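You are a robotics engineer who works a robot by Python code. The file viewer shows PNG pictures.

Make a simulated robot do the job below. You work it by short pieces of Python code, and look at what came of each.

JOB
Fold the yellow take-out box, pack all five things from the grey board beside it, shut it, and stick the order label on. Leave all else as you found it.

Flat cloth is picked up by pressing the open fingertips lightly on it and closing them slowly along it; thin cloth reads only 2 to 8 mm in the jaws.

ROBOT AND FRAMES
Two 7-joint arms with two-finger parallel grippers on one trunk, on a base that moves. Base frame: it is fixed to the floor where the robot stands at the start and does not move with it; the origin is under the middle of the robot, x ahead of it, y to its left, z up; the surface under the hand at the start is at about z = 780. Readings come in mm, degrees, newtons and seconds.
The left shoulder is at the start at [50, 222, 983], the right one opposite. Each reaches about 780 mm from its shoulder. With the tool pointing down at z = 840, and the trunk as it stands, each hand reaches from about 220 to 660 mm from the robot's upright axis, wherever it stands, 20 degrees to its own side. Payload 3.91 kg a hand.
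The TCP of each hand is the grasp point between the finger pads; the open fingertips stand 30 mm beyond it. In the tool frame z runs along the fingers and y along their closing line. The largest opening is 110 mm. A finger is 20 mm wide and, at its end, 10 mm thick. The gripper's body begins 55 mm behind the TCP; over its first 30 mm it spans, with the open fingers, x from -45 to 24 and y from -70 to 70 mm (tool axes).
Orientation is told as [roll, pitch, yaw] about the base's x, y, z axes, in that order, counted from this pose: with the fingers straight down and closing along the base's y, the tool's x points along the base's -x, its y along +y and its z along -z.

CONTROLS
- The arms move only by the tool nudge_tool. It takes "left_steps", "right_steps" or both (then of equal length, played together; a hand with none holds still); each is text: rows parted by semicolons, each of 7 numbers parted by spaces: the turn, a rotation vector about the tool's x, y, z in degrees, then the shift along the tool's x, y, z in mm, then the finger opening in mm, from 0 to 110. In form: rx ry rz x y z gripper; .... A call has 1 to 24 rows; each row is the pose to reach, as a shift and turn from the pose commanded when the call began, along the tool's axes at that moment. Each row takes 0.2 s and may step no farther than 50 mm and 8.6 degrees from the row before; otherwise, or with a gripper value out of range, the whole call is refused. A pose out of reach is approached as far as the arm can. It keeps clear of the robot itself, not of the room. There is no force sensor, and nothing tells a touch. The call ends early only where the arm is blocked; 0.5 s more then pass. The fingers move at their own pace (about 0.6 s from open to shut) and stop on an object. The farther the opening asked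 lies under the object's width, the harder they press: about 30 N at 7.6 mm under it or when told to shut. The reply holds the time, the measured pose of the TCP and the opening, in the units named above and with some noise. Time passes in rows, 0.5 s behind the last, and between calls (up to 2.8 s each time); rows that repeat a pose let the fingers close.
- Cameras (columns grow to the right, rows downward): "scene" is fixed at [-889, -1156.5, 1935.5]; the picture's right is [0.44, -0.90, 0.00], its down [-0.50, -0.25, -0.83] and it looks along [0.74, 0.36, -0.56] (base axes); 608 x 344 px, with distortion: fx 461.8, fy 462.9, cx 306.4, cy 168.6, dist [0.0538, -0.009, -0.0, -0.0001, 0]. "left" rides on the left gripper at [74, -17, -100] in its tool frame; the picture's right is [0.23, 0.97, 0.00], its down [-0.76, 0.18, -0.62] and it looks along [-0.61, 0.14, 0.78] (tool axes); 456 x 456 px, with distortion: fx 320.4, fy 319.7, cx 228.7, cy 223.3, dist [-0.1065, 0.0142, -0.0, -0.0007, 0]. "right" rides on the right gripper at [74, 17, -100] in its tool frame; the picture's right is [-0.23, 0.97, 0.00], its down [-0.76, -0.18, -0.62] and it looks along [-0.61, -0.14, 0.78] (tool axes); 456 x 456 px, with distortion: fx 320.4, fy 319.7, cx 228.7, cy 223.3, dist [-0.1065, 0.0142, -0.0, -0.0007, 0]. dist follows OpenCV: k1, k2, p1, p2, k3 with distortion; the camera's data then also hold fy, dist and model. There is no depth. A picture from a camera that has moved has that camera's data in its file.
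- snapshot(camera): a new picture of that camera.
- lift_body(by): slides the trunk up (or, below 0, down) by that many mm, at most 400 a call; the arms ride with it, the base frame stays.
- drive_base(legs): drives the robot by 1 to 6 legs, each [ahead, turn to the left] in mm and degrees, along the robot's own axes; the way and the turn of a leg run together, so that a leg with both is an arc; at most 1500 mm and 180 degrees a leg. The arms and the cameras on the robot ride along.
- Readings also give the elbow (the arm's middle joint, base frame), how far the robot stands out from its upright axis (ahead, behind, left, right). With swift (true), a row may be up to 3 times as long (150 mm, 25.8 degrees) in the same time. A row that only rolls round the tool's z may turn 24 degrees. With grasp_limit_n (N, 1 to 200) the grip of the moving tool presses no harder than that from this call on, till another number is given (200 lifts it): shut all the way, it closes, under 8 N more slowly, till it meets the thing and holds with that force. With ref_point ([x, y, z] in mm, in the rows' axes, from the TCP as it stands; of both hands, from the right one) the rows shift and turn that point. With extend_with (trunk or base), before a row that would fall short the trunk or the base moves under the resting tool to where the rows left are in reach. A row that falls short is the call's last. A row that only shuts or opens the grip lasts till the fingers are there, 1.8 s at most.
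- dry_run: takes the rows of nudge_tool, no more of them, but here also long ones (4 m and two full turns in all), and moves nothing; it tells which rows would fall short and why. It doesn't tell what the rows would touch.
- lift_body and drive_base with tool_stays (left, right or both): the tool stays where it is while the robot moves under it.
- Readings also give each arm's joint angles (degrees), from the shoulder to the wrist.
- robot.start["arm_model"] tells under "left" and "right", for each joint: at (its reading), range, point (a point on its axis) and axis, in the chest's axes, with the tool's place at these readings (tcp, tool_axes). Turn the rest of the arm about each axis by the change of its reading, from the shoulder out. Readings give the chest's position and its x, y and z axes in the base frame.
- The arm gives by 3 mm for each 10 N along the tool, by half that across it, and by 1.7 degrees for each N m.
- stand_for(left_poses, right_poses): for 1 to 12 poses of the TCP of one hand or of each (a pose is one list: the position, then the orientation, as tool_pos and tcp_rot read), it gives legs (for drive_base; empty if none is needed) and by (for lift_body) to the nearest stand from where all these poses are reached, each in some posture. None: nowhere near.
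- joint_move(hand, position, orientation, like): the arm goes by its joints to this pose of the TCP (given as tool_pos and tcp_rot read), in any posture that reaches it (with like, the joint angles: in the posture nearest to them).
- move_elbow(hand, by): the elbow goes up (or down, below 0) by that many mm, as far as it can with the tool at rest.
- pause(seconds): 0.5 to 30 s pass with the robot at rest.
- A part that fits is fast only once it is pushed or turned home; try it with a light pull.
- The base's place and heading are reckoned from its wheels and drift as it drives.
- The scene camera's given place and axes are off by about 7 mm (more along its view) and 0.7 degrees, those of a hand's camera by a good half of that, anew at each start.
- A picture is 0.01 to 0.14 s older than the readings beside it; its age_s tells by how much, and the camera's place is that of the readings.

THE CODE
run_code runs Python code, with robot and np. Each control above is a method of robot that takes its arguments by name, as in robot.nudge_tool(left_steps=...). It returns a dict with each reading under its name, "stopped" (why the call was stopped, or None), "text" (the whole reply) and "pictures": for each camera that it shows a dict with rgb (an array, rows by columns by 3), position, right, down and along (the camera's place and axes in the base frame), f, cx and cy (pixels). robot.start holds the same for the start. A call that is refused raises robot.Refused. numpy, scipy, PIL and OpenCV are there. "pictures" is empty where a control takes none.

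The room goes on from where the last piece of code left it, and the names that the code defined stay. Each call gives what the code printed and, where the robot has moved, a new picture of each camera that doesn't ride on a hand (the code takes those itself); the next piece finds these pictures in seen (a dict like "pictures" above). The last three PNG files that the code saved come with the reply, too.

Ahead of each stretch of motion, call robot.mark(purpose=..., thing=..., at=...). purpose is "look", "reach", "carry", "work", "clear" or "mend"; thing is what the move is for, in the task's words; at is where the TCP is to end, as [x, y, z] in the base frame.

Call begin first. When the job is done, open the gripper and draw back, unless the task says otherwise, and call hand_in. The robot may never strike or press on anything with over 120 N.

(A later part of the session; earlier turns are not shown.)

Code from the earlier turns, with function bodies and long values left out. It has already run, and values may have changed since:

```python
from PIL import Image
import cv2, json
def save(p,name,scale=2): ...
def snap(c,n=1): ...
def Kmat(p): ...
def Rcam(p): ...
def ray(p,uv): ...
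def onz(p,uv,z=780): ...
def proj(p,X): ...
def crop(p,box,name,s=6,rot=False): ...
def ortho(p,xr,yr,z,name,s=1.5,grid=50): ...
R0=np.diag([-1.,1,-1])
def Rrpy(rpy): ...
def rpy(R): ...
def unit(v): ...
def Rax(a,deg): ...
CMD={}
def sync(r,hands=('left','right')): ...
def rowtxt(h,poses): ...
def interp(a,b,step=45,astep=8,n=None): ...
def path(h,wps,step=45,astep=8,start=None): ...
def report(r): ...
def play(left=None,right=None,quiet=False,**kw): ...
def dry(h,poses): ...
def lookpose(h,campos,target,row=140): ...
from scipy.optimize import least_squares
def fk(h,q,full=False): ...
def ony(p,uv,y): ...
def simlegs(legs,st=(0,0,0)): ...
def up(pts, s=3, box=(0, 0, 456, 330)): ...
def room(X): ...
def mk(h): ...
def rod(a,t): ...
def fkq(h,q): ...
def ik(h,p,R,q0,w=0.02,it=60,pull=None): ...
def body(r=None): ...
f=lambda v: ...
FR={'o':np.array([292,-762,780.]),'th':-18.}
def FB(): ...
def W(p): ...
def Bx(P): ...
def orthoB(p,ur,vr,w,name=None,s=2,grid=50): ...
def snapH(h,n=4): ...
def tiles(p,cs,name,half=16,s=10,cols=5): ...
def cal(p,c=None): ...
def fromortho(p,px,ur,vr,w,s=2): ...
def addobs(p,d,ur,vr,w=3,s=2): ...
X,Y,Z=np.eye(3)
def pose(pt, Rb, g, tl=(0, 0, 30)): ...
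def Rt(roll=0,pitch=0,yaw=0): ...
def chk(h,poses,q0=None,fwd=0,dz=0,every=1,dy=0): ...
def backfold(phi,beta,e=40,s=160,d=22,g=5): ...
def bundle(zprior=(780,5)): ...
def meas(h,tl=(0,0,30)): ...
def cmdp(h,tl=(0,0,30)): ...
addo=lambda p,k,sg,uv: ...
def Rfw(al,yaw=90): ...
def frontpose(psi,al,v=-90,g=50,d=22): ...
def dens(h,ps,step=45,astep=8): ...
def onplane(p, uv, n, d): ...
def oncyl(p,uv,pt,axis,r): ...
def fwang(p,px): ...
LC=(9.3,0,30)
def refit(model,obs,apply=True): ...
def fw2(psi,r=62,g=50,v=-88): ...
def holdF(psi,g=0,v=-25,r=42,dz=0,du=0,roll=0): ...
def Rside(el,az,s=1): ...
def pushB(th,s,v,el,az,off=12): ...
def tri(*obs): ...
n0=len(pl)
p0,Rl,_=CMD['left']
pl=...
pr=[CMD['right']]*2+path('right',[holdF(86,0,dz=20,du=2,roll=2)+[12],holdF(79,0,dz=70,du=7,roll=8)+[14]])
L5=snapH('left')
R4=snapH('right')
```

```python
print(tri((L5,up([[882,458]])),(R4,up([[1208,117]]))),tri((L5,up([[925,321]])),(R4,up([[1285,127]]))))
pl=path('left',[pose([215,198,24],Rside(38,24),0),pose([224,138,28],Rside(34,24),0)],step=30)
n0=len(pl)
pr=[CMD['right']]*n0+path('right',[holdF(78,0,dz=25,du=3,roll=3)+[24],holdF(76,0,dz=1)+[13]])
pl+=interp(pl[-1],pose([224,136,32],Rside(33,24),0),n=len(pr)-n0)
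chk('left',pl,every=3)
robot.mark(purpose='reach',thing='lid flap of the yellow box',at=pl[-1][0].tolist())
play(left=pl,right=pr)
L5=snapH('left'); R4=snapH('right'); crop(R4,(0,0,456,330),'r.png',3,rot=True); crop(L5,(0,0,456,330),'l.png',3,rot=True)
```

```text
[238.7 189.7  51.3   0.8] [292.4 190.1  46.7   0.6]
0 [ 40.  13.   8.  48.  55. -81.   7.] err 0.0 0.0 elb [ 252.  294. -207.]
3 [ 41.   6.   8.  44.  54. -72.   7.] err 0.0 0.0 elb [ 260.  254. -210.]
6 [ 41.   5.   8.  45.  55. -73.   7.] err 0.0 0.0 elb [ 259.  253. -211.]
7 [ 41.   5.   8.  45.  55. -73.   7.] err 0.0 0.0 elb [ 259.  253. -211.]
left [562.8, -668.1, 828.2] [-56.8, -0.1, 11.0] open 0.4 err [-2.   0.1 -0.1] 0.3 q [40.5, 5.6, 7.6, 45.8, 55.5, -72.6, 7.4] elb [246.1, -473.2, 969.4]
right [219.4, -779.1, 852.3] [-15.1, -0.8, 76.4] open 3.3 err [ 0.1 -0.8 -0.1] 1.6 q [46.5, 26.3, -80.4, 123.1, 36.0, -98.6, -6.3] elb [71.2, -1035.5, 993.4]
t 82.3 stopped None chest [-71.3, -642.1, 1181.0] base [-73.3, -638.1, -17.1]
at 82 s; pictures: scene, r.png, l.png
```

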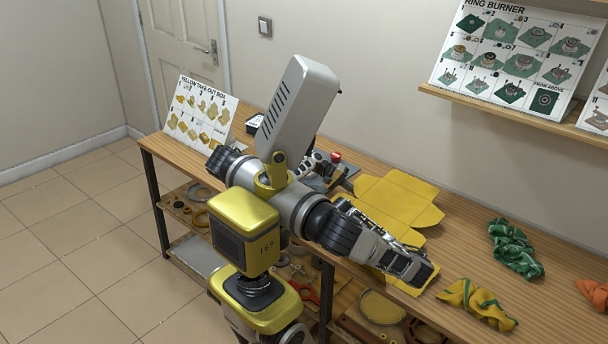

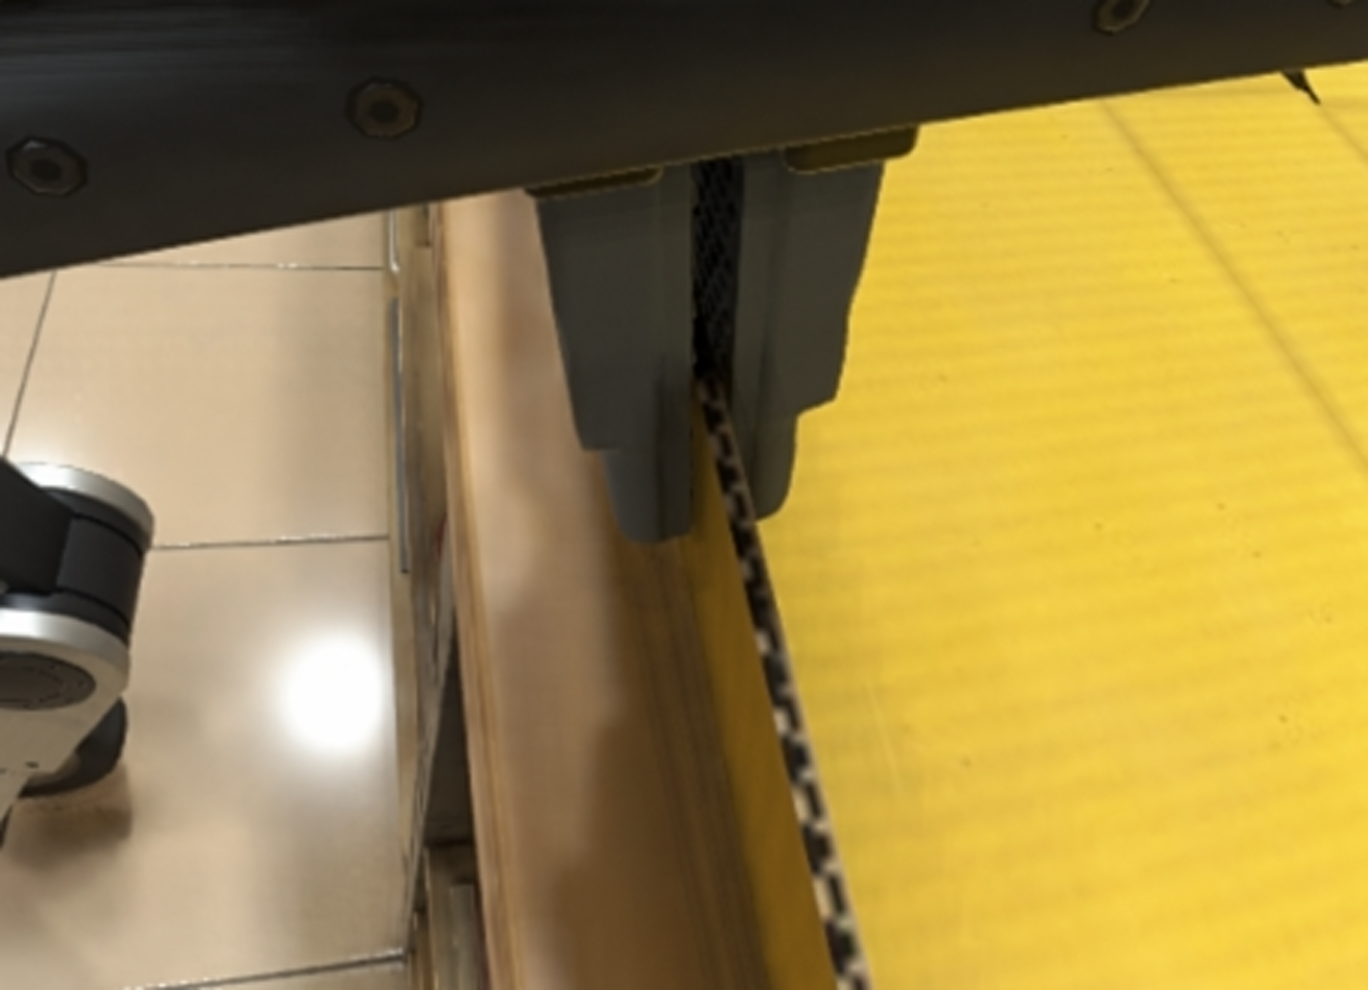

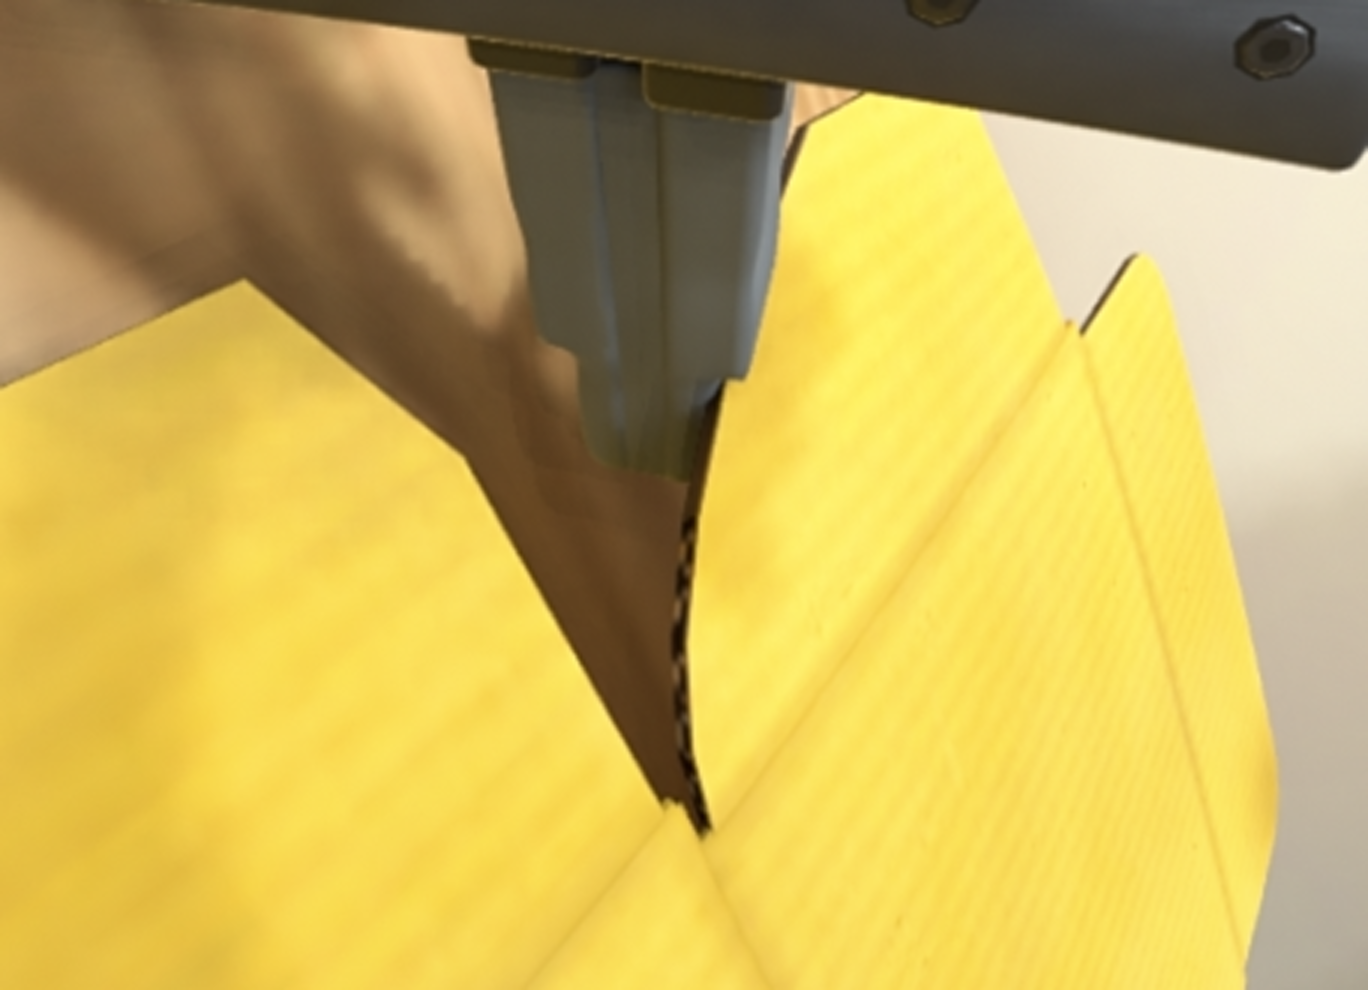

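```python
Rh=Rt(0,-12,-4)
pr=path('right',[holdF(76,30,dz=1)])+[holdF(76,32,r=70),pose([-98,-25,103],Rfw(13,78),40)]
pr+=path('right',[pose([-62,-25,105],Rt(0,-12,25),70),pose([-42,-25,70],Rt(0,-12,-4),104,LC),pose([-42,-25,22],Rh,108,LC)+[30],pose([-42,-25,-6],Rh,108,LC)+[7]],start=pr[-1])
a=dry('right',pr)
if 'every row' in a['text']:
    robot.mark(purpose='reach',thing='base of the yellow box',at=pr[-1][0].tolist())
    play(right=pr)
    L5=snapH('left'); R4=snapH('right'); crop(R4,(0,0,456,330),'r.png',3,rot=True); crop(L5,(0,0,456,330),'l.png',3,rot=True)
    print(meas('right',LC),meas('left'),cmdp('left'))
```

```text
every row is in reach
Traceback (most recent call last):
  File "code50", line 8, in <module>
    play(right=pr)
    ~~~~^^^^^^^^^^
  File "code4", line 41, in play
    r=robot.nudge_tool(**{h+'_steps':rowtxt(h,v[i:i+sz]) for h,v in L.items()},**kw)
Refused: row 3 steps farther than a row can; nothing moved
at 82 s; pictures: scene
```

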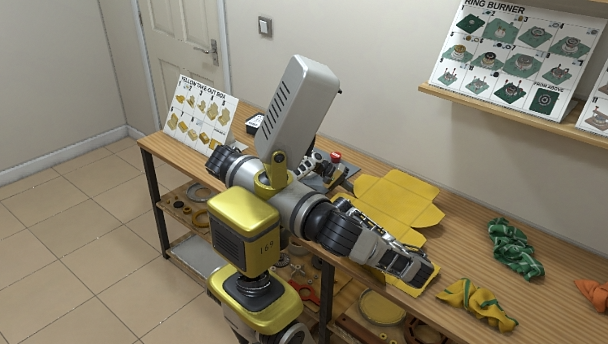

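```python
pr=path('right',[holdF(76,30,dz=1),holdF(76,32,r=72),holdF(76,36,r=106),pose([-66,-25,110],Rt(0,-12,35),70),pose([-42,-25,75],Rt(0,-12,-4),104,LC),pose([-42,-25,22],Rh,108,LC)+[30],pose([-42,-25,-6],Rh,108,LC)+[7]])
robot.mark(purpose='reach',thing='base of the yellow box',at=pr[-1][0].tolist())
play(right=pr)
L5=snapH('left'); R4=snapH('right'); crop(R4,(0,0,456,330),'r.png',3,rot=True); crop(L5,(0,0,456,330),'l.png',3,rot=True)
print(meas('right',LC),meas('left'),cmdp('left'))
```

```text
left [561.1, -668.5, 829.8] [-56.7, -0.2, 11.1] open 0.4 err [-3.7 -0.3  1.5] 0.4 q [40.6, 5.7, 7.5, 45.5, 55.4, -72.5, 7.4] elb [248.8, -474.2, 972.1]
right [276.1, -790.8, 815.2] [-0.1, -12.4, -16.8] open 108.1 err [-1.2  0.9  9.9] 0.4 q [42.0, 21.4, -72.2, 105.8, 34.8, -94.4, 72.6] elb [69.3, -1016.3, 976.0]
t 87.2 stopped None chest [-75.0, -642.3, 1181.8] base [-73.4, -638.1, -17.1]
[-43.16481552 -24.41199603   3.90283773] [220.46655709 135.02368617  33.32941581] [224. 136.  32.]
at 87 s; pictures: scene, r.png, l.png
```

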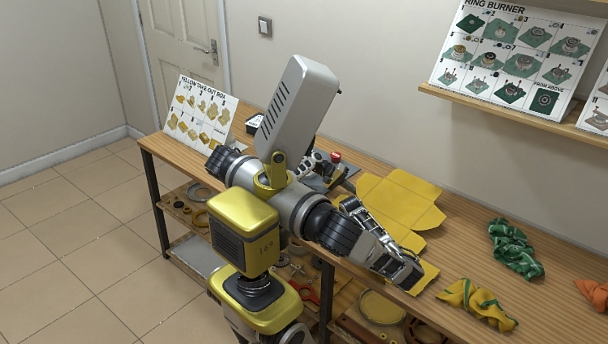

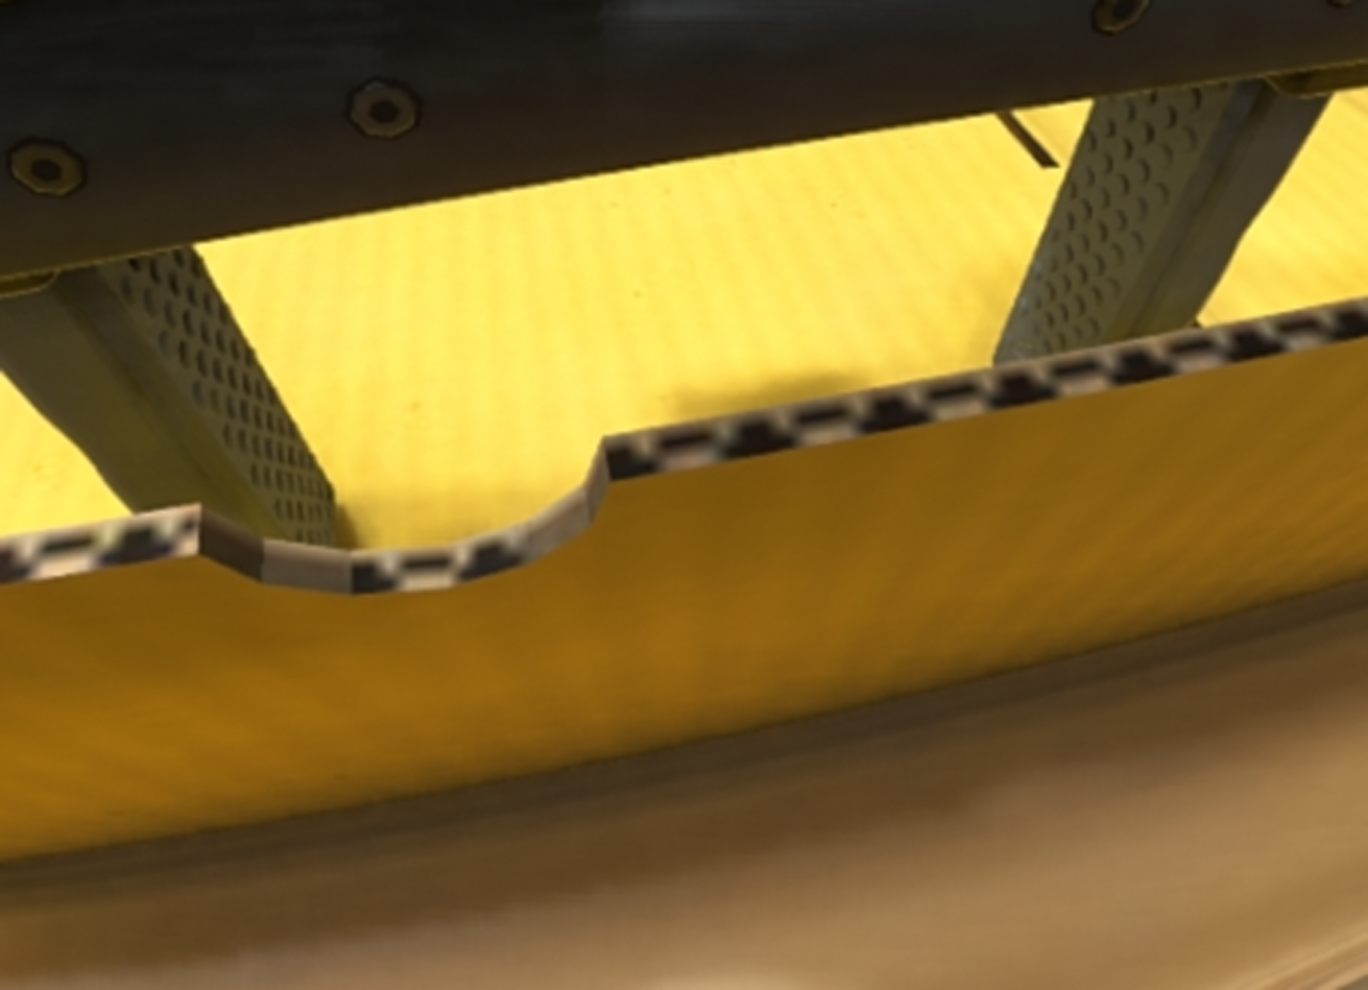

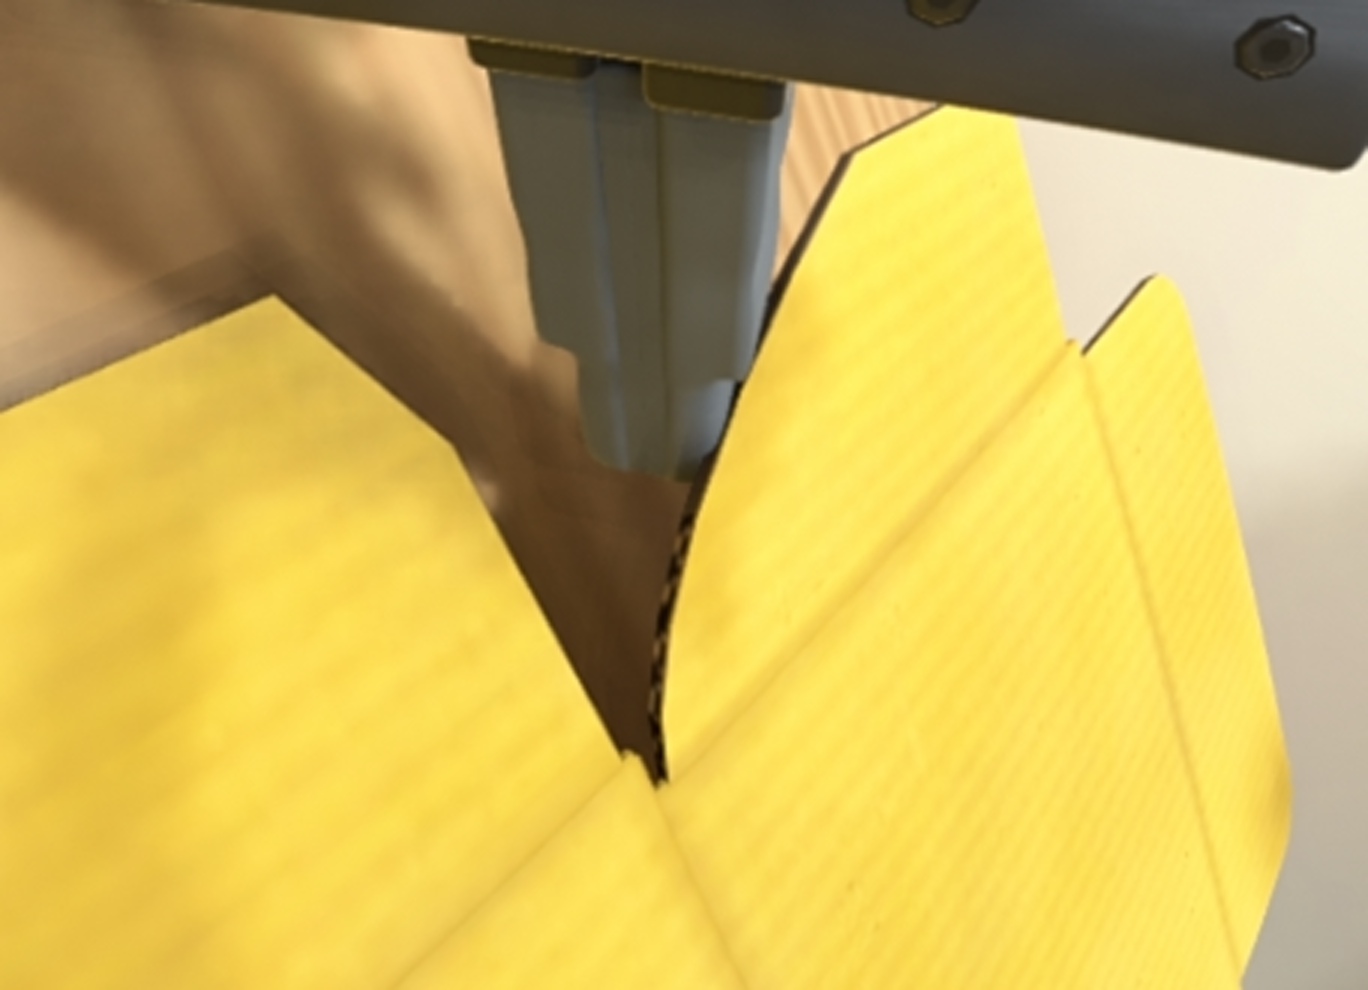

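```python
ANG=dict(F=76,B=15,lid=0,tuck=0,dL=10,dR=0,eFL=-10,eFR=-10,eBL=0,eBR=0,sL=0,sR=0,c1L=0,c1R=0,c2L=0,c2R=0)
def T(R=np.eye(3),t=(0,0,0)): M=np.eye(4); M[:3,:3]=R; M[:3,3]=t; return M
def frames(A):
    # each panel: own frame = the flat blank's coordinates (u,v, n from the mid plane)
    def H(pt,ax,a): return T(t=pt)@T(Rax(ax,a))@T(t=-np.array(pt,float))
    F={'base':T(t=(0,0,1.5))}
    F['F']=F['base']@H((-81.5,0,0),Y,A['F']); F['B']=F['base']@H((81.5,0,0),Y,-A['B'])
    F['lid']=F['B']@H((164,0,0),Y,-A['lid']); F['tuck']=F['lid']@H((321,0,0),Y,-A['tuck'])
    for n,s in (('L',1),('R',-1)):
        F['d'+n]=F['lid']@H((0,s*116.5,0),X,s*A['d'+n])
        F['eF'+n]=F['F']@H((0,s*126.5,0),X,s*A['eF'+n]); F['eB'+n]=F['B']@H((0,s*126.5,0),X,s*A['eB'+n])
        F['s'+n]=F['base']@H((0,s*128,0),X,s*A['s'+n]); F['c1'+n]=F['s'+n]@H((0,s*211,0),X,s*A['c1'+n]); F['c2'+n]=F['c1'+n]@H((0,s*219.5,0),X,s*A['c2'+n])
    return F
POLY={'base':[(-81.5,-128),(81.5,-128),(81.5,128),(-81.5,128)],'F':[(-81.5,-127),(-162.5,-127),(-162.5,-11),(-153,0),(-162.5,11),(-162.5,127),(-81.5,127)],
 'B':[(81.5,-126.5),(161,-126.5),(164,-117),(164,117),(161,126.5),(81.5,126.5)],'lid':[(164,-116.5),(321,-116.5),(321,116.5),(164,116.5)],
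 'tuck':[(321,-111),(378,-110),(391,-104),(396,-90),(396,90),(391,104),(378,110),(321,111)]}
for n,s in (('L',1),('R',-1)):
    POLY['d'+n]=[(u,s*v) for u,v in ((164.5,117),(166,127),(171,139),(181,152),(196,166),(213,178),(233,189.5),(289,189.5),(314,117))]
    e=[(85,126.5),(85,198),(88,201.5),(145,201.5),(157.6,177.8),(157.6,126.5)]
    POLY['eB'+n]=[(u,s*v) for u,v in e]; POLY['eF'+n]=[(-u,s*v) for u,v in e]
    POLY['s'+n]=[(-82,s*128),(82,s*128),(82,s*211),(-82,s*211)]; POLY['c1'+n]=[(-78,s*211),(78,s*211),(78,s*219.5),(-78,s*219.5)]
    POLY['c2'+n]=[(-78,s*219.5),(78,s*219.5),(75.2,s*298),(-75.2,s*298)]
def mp(F,k,u,v,n=0): return (F[k]@[u,v,n,1])[:3]
def overlay(p,name,A=None,s=3,box=(0,0,456,330),rot=True,keys=None):
    A=A or ANG; F=frames(A); c=cal(p) if 'hand' in p else p
    a=cv2.resize(np.clip(p['rgb'],0,255).astype(np.uint8)[box[1]:box[3],box[0]:box[2]],None,fx=s,fy=s,interpolation=cv2.INTER_CUBIC)
    for k,pl in POLY.items():
        if keys and k not in keys: continue
        pts=np.array([mp(F,k,u,v) for u,v in pl+pl[:1]]); pts=np.vstack([np.linspace(pts[i],pts[i+1],12) for i in range(len(pl))])
        uv=proj(c,W(pts)); q=(uv-box[:2]+.5)*s
        for i in range(len(q)-1):
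            if uv[i,0]>-900 and uv[i+1,0]>-900: cv2.line(a,tuple(q[i].astype(int)),tuple(q[i+1].astype(int)),(0,0,255),1,cv2.LINE_AA)
    Image.fromarray(np.ascontiguousarray(a[::-1,::-1] if rot else a)).save(name)
def fitbox(obs,free,lines=(),posefree=True,apply=True):
    # obs: (pic,pixel,panel,(u,v,n)); lines: (pic,pixel,panel,(u,v,n),(u,v,n))
    cc={id(o[0]):(cal(o[0]) if 'hand' in o[0] else o[0]) for o in list(obs)+list(lines)}
    def res(x):
        A=dict(ANG); A.update(zip(free,x[3:])); F=frames(A); Rz=Rax(Z,x[2]); out=[]
        wp=lambda k,m: W(Rz@mp(F,k,*m)+[x[0],x[1],0])
        for p,uv,k,m in obs:
            c=cc[id(p)]; d=ray(c,uv)[0]; e=wp(k,m)-c['position']; out+=list(e-(e@d)*d)
        for p,uv,k,m1,m2 in lines:
            c=cc[id(p)]; d=ray(c,uv)[0]; a,b=wp(k,m1),wp(k,m2); out.append((a-c['position'])@unit(np.cross(d,b-a)))
        return np.r_[out,x[:3]*(0.01 if posefree else 30),(x[3:]-[ANG[k] for k in free])*0.005]
    s=least_squares(res,np.r_[0,0,0,[ANG[k] for k in free]]); x=s.x; sd=np.sqrt(np.diag(np.linalg.inv(s.jac.T@s.jac)))
    print('shift',x[:3].round(1),'sd',sd[:3].round(1),{k:(round(float(v),1),round(float(e),1)) for k,v,e in zip(free,x[3:],sd[3:])},'max res',np.abs(s.fun).max().round(1))
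    if apply: FR['o']=W([x[0],x[1],0]); FR['th']+=x[2]; ANG.update(zip(free,x[3:]))
u1=lambda *px: up([px])[0]
obs=[(R4,u1(200,505),'F',(-162.5,11,1.5)),(R4,u1(605,437),'F',(-162.5,-11,1.5)),(R4,u1(1050,166),'base',(26.5,-122.5,1.5)),
 (L5,u1(274,294),'eBL',(145,201.5,1.5)),(L5,u1(455,443),'eBL',(157.6,177.8,1.5)),(L5,u1(665,783),'lid',(164,117,1.5)),(L5,u1(850,156),'dL',(233,189.5,1.5)),(L5,u1(1072,340),'lid',(321,116.5,1.5))]
lines=[(R4,u1(*px),'F',(-81.5,-100,-1.5),(-81.5,100,-1.5)) for px in ((5,860),(700,735),(1360,578))]+[(R4,u1(*px),'F',(-162.5,-100,1.5),(-162.5,100,1.5)) for px in ((5,537),(1360,298))]
fitbox(obs,['F','B','lid','dL','eBL'],lines)
overlay(L5,'l.png'); overlay(R4,'r.png'); print(meas('left'),meas('right',LC),FR)
```

```text
shift [13.3 -5.  -6. ] sd [0.5 0.5 0.2] {'F': (71.9, 0.5), 'B': (22.5, 1.1), 'lid': (-9.3, 1.6), 'dL': (12.6, 1.1), 'eBL': (10.4, 2.2)} max res 2.3
[191.37492921 160.99838158  33.32941581] [-54.11048305 -25.16861269   3.90283773] {'o': array([ 332.89406003, -783.72539905,  780.        ]), 'th': np.float64(-18.825592364168283)}
at 87 s; pictures: l.png, r.png
```

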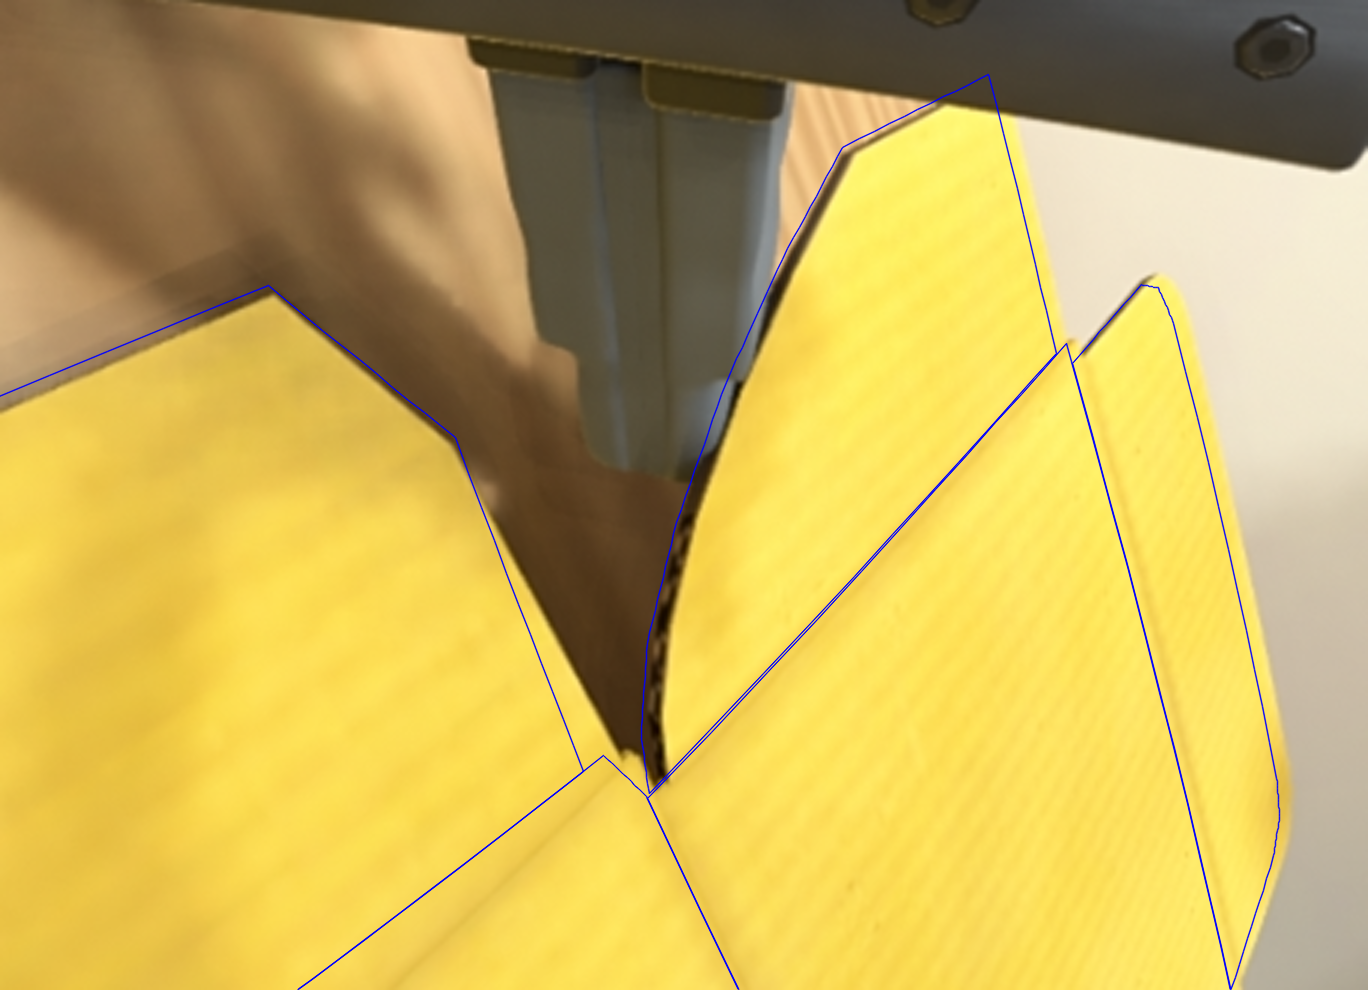

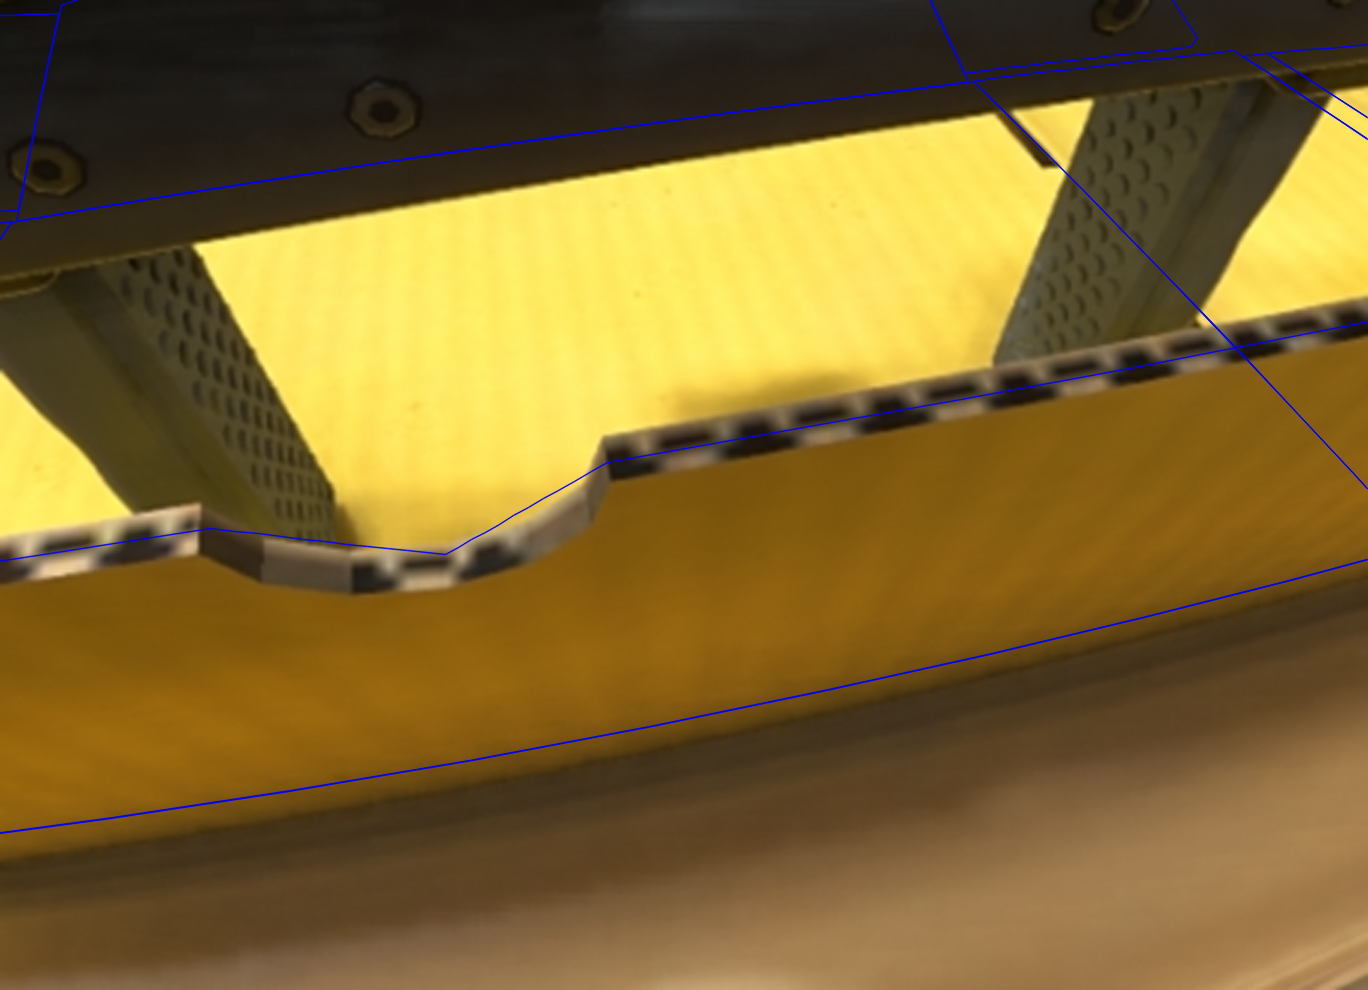

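```python
FC=(-9.3,0,30); print(cmdp('right',FC),cmdp('right',LC),rpy(FB().T@CMD['right'][1]))
c0=cmdp('right',FC)
pr=path('right',[pose([c0[0],c0[1],-6.5],Rt(0,2,2),108,FC)],astep=5)
PB=[pushB(*a) for a in ((27,125,159,29,27),(34,131,156,25,24),(42,133,154,23,19),(51,133,152,22,14))]
pl=[CMD['left']]*2+path('left',PB,step=22)
a=dry('left',path('left',PB+[pushB(*a) for a in ((62,130,148,22,8),(74,125,140,24,2),(86,115,125,28,-4),(96,105,108,33,-8))])); b=dry('right',pr)
if 'every row' in a['text'] and 'every row' in b['text']:
    robot.mark(purpose='work',thing='back wall of the yellow box',at=pl[-1][0].tolist())
    play(left=pl,right=pr)
    L5=snapH('left'); R4=snapH('right'); crop(R4,(0,0,456,330),'r.png',3,rot=True); crop(L5,(0,0,456,330),'l.png',3,rot=True)
    print(meas('right',FC),meas('left'),cmdp('left'))
```

```text
[-34.70815679 -24.99292101  -2.13284255] [-52.89049534 -25.63140194  -6.        ] [  0.         -12.           2.01114047]
every row is in reach
every row is in reach
left [547.8, -668.5, 891.3] [-68.1, -0.1, -4.8] open 0.4 err [-2.1  0.1  2.8] 0.1 q [49.3, 8.0, 10.2, 35.7, 65.5, -88.5, -4.4] elb [280.4, -468.4, 1004.7]
right [283.9, -794.1, 813.4] [0.1, 1.1, -17.2] open 108.1 err [-0.2 -0.3  9.6] 1.0 q [44.1, 18.0, -67.3, 95.3, 48.3, -97.8, 65.8] elb [88.2, -1002.0, 979.4]
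t 89.5 stopped None chest [-74.5, -642.3, 1181.5] base [-73.3, -638.1, -17.1]
[-34.30800105 -25.32965792   3.22703811] [172.9926098  151.40859488 100.11038357] [175.02536355 152.          97.30856818]
at 89 s; pictures: scene, r.png, l.png
```

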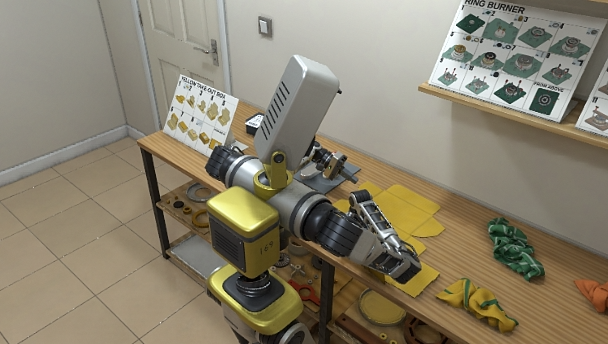

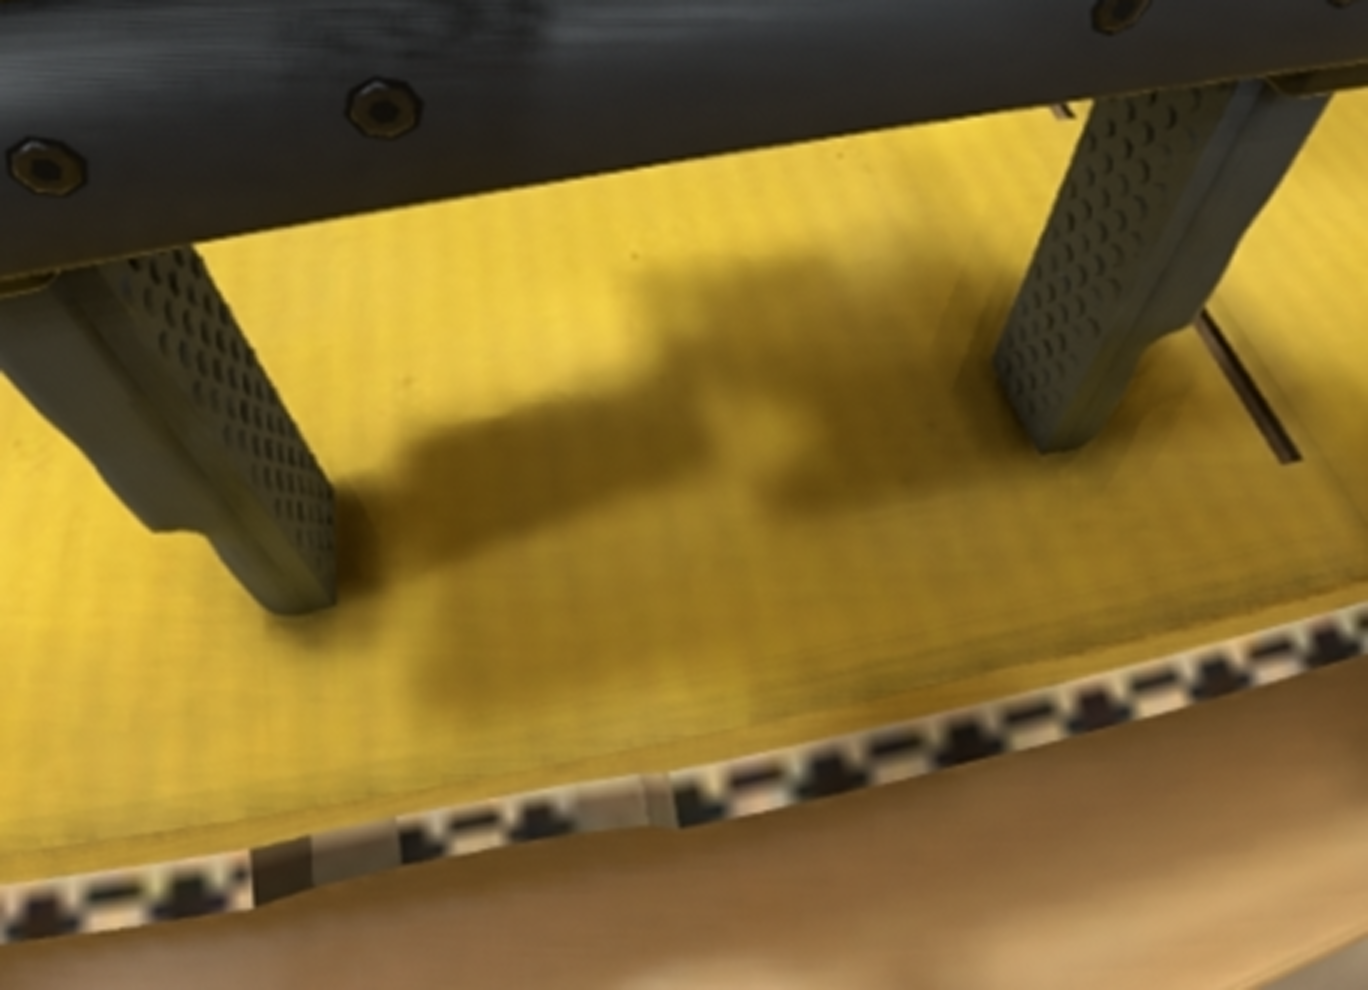

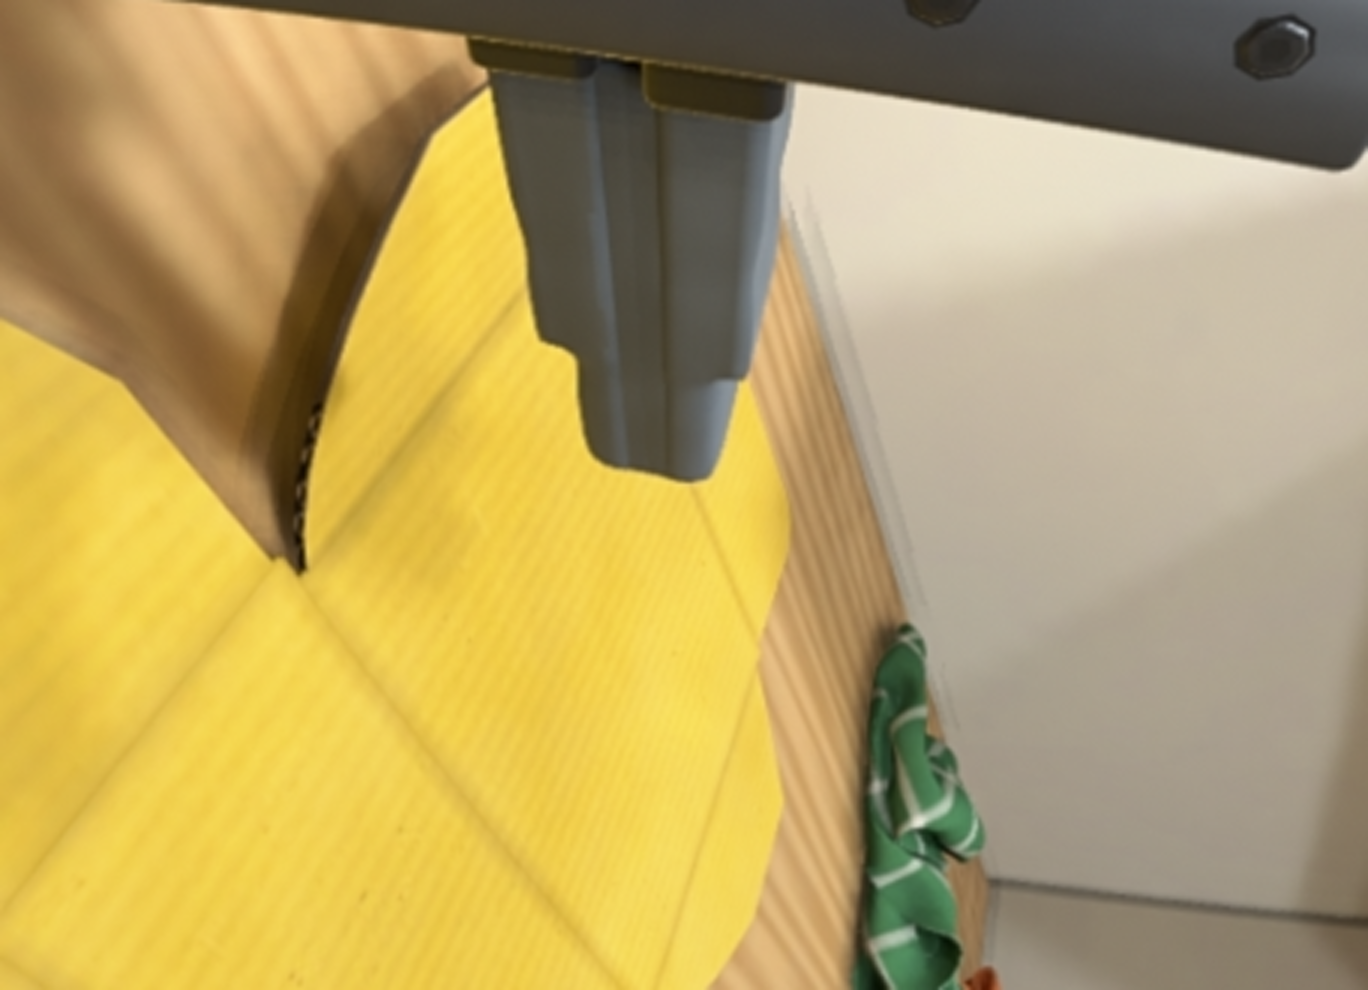

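```python
obs=[(R4,u1(250,851),'F',(-162.5,11,1.5)),(R4,u1(670,772),'F',(-162.5,-11,1.5)),(R4,u1(1066,119),'base',(26.5,-122.5,1.5)),(R4,u1(1291,462),'base',(-59.5,-122.5,1.5)),
 (L5,u1(122,380),'eBL',(157.6,177.8,1.5)),(L5,u1(303,572),'lid',(164,117,1.5)),(L5,u1(434,132),'dL',(233,189.5,1.5)),(L5,u1(758,655),'lid',(321,-116.5,1.5)),(L5,u1(783,800),'dR',(289,-189.5,1.5))]
lines=[(R4,u1(*px),'F',(-162.5,-100,1.5),(-162.5,100,1.5)) for px in ((5,886),(1360,604))]+[(L5,u1(*px),'base',(82.5,-100,1.5),(82.5,100,1.5)) for px in ((5,958),(50,985))]+[(L5,u1(*px),'lid',(164,-100,1.5),(164,100,1.5)) for px in ((420,752),(615,980))]+[(L5,u1(*px),'lid',(170,116.5,1.5),(300,116.5,1.5)) for px in ((520,295),)]
fitbox(obs,['F','B','lid','dL','eBL'],lines)
overlay(L5,'l.png'); F_=frames(ANG); print([mp(F_,'dL',u,v,-1.5).round(1) for u,v in ((196,166),(233,189.5),(289,189.5),(233,117))],mp(F_,'eBL',145,201,-1.5).round(1))
S=snap('scene',6); crop(S,(290,140,460,300),'c.png',7)
```

```text
shift [-2.3  1.3 -0.2] sd [0.5 0.5 0.1] {'F': (74.9, 0.5), 'B': (3.2, 0.9), 'lid': (-3.8, 1.3), 'dL': (23.7, 1.0), 'eBL': (6.8, 2.1)} max res 2.0
[array([196.1, 162.4,  24.3]), array([233.2, 183.9,  33.4]), array([289.1, 183.9,  32.8]), array([232.9, 117.6,   4.2])] [144.5 200.7  12.4]
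at 89 s; pictures: l.png, c.png
```

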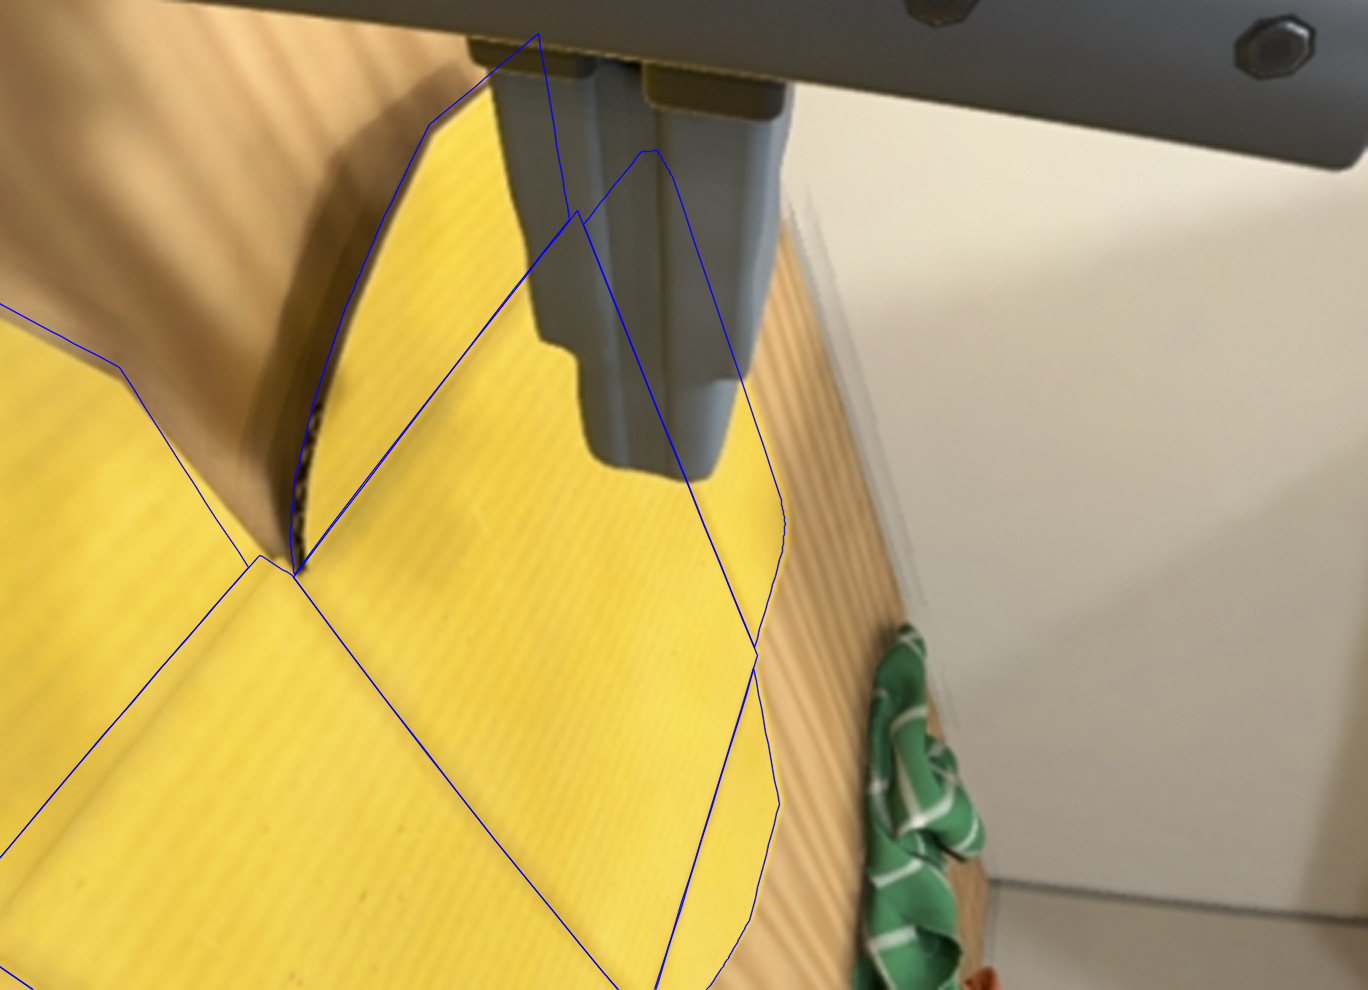

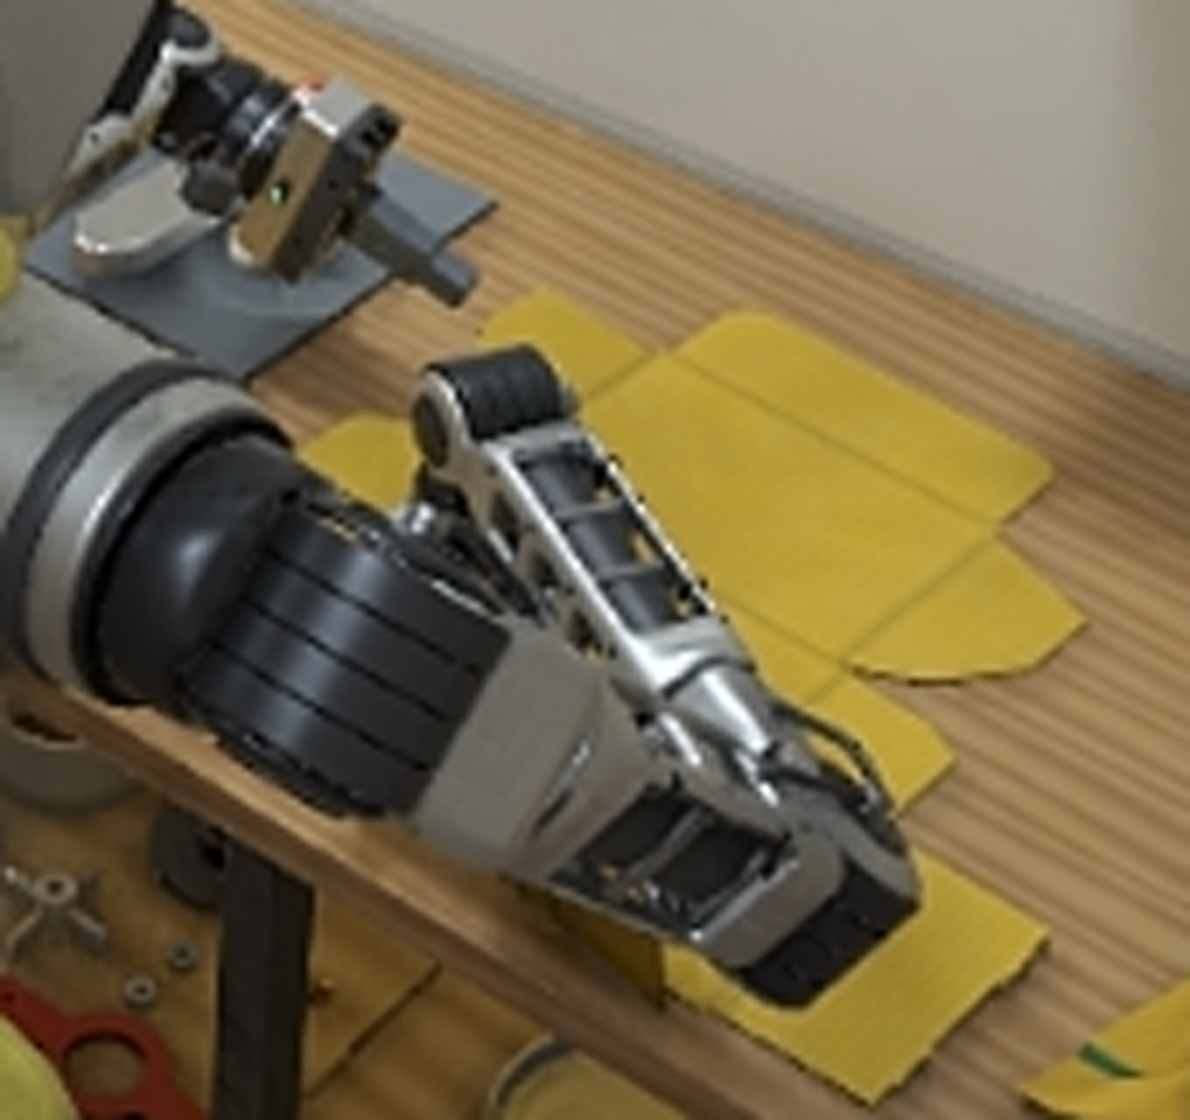

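```python
def flapL(phi,beta,g=5,e=42,s=140,d=22,lid=0,pad=False):
    Rb=Rax(Y,-phi); Rl=Rax(Y,-(phi+lid))
    pt=np.array([81.5,0,1.5])+Rb@[82.5,0,0]+Rl@(np.array([s-82.5,116.5,0])+Rax(X,e)@[0,d,0])
    R=Rl@Rax(X,-(90-e))@Rax(Y,-beta)@R0
    return pose(pt,R,g,(0,g/2-2.5,30))
Re=Rax(X,-48)@Rax(Y,-25)@R0; LP=(0,25,30)
pl=path('left',[pose([198,208,55],Re,50,LP),pose([207,200,12],Re,50,LP)+[25],pose([216,165,10],Re,50,LP)+[20],pose([222,140,11],Re,50,LP)+[15]])
a=dry('left',pl)
arc=[flapL(4,25,40),flapL(9,25,16),flapL(15,24,5)]+[flapL(f,b,5) for f,b in ((25,22),(40,18),(55,13),(70,7),(85,0),(100,-7),(112,-14))]+[flapL(f,b,5,lid=112-f) for f,b in ((122,-19),(132,-24),(142,-28))]
chk('left',pl[-1:]*2+arc)
if 'every row' in a['text']:
    robot.mark(purpose='mend',thing='lid flap of the yellow box',at=pl[-1][0].tolist())
    play(left=pl)
    L5=snapH('left'); crop(L5,(0,0,456,330),'l.png',3,rot=True)
```

```text
every row is in reach
0 [ 48.   2.   3.  35.  51. -65. -10.] err 0.0 0.0 elb [ 284.  235. -184.]
1 [ 48.   2.   3.  35.  51. -65. -10.] err 0.0 0.0 elb [ 284.  234. -184.]
2 [ 44.   2.   3.  43.  51. -65. -10.] err 0.0 0.0 elb [ 269.  233. -202.]
3 [ 40.   3.   3.  48.  54. -63. -14.] err 0.0 0.0 elb [ 256.  237. -215.]
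4 [ 37.   3.   3.  54.  57. -62. -17.] err 0.0 0.0 elb [ 243.  240. -227.]
5 [ 31.   4.   3.  63.  61. -61. -22.] err 0.0 0.0 elb [ 221.  245. -244.]
6 [ 24.   6.   2.  75.  68. -59. -31.] err 0.0 0.0 elb [ 189.  252. -262.]
7 [ 17.   7.   2.  84.  75. -57. -42.] err 0.0 0.0 elb [ 158.  260. -276.]
8 [ 11.   8.   3.  92.  80. -56. -54.] err 0.0 0.0 elb [ 124.  265. -286.]
9 [  3.   8.   4.  99.  85. -55. -68.] err 0.0 0.0 elb [  87.  266. -293.]
10 [ -4.   6.   7. 104.  89. -56. -85.] err 0.0 0.0 elb [  48.  255. -296.]
11 [-10.   3.   9. 107.  91. -56. -98.] err 0.0 0.0 elb [  17.  241. -296.]
12 [-14.   6.   7. 112.  86. -52. -92.] err 0.0 0.0 elb [  -1.  254. -292.]
13 [-17.  11.   3. 116.  80. -47. -85.] err 0.0 0.0 elb [ -16.  278. -286.]
14 [-19.  17.  -1. 119.  76. -41. -78.] err 0.0 0.0 elb [ -24.  308. -276.]
left [576.3, -714.3, 828.1] [-50.8, -16.3, 0.0] open 50.3 err [0.4 0.3 0.3] 0.1 q [47.5, 2.4, 2.0, 36.1, 51.7, -65.0, -9.0] elb [267.8, -497.0, 992.7]
right [283.9, -794.1, 813.4] [0.1, 1.1, -17.2] open 108.1 err [-0.2 -0.3  9.6] 1.0 q [44.1, 18.0, -67.3, 95.3, 48.3, -97.8, 65.8] elb [88.2, -1002.0, 979.4]
t 92.1 stopped None chest [-73.2, -642.6, 1181.0] base [-73.3, -638.1, -17.1]
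at 92 s; pictures: scene, l.png
```

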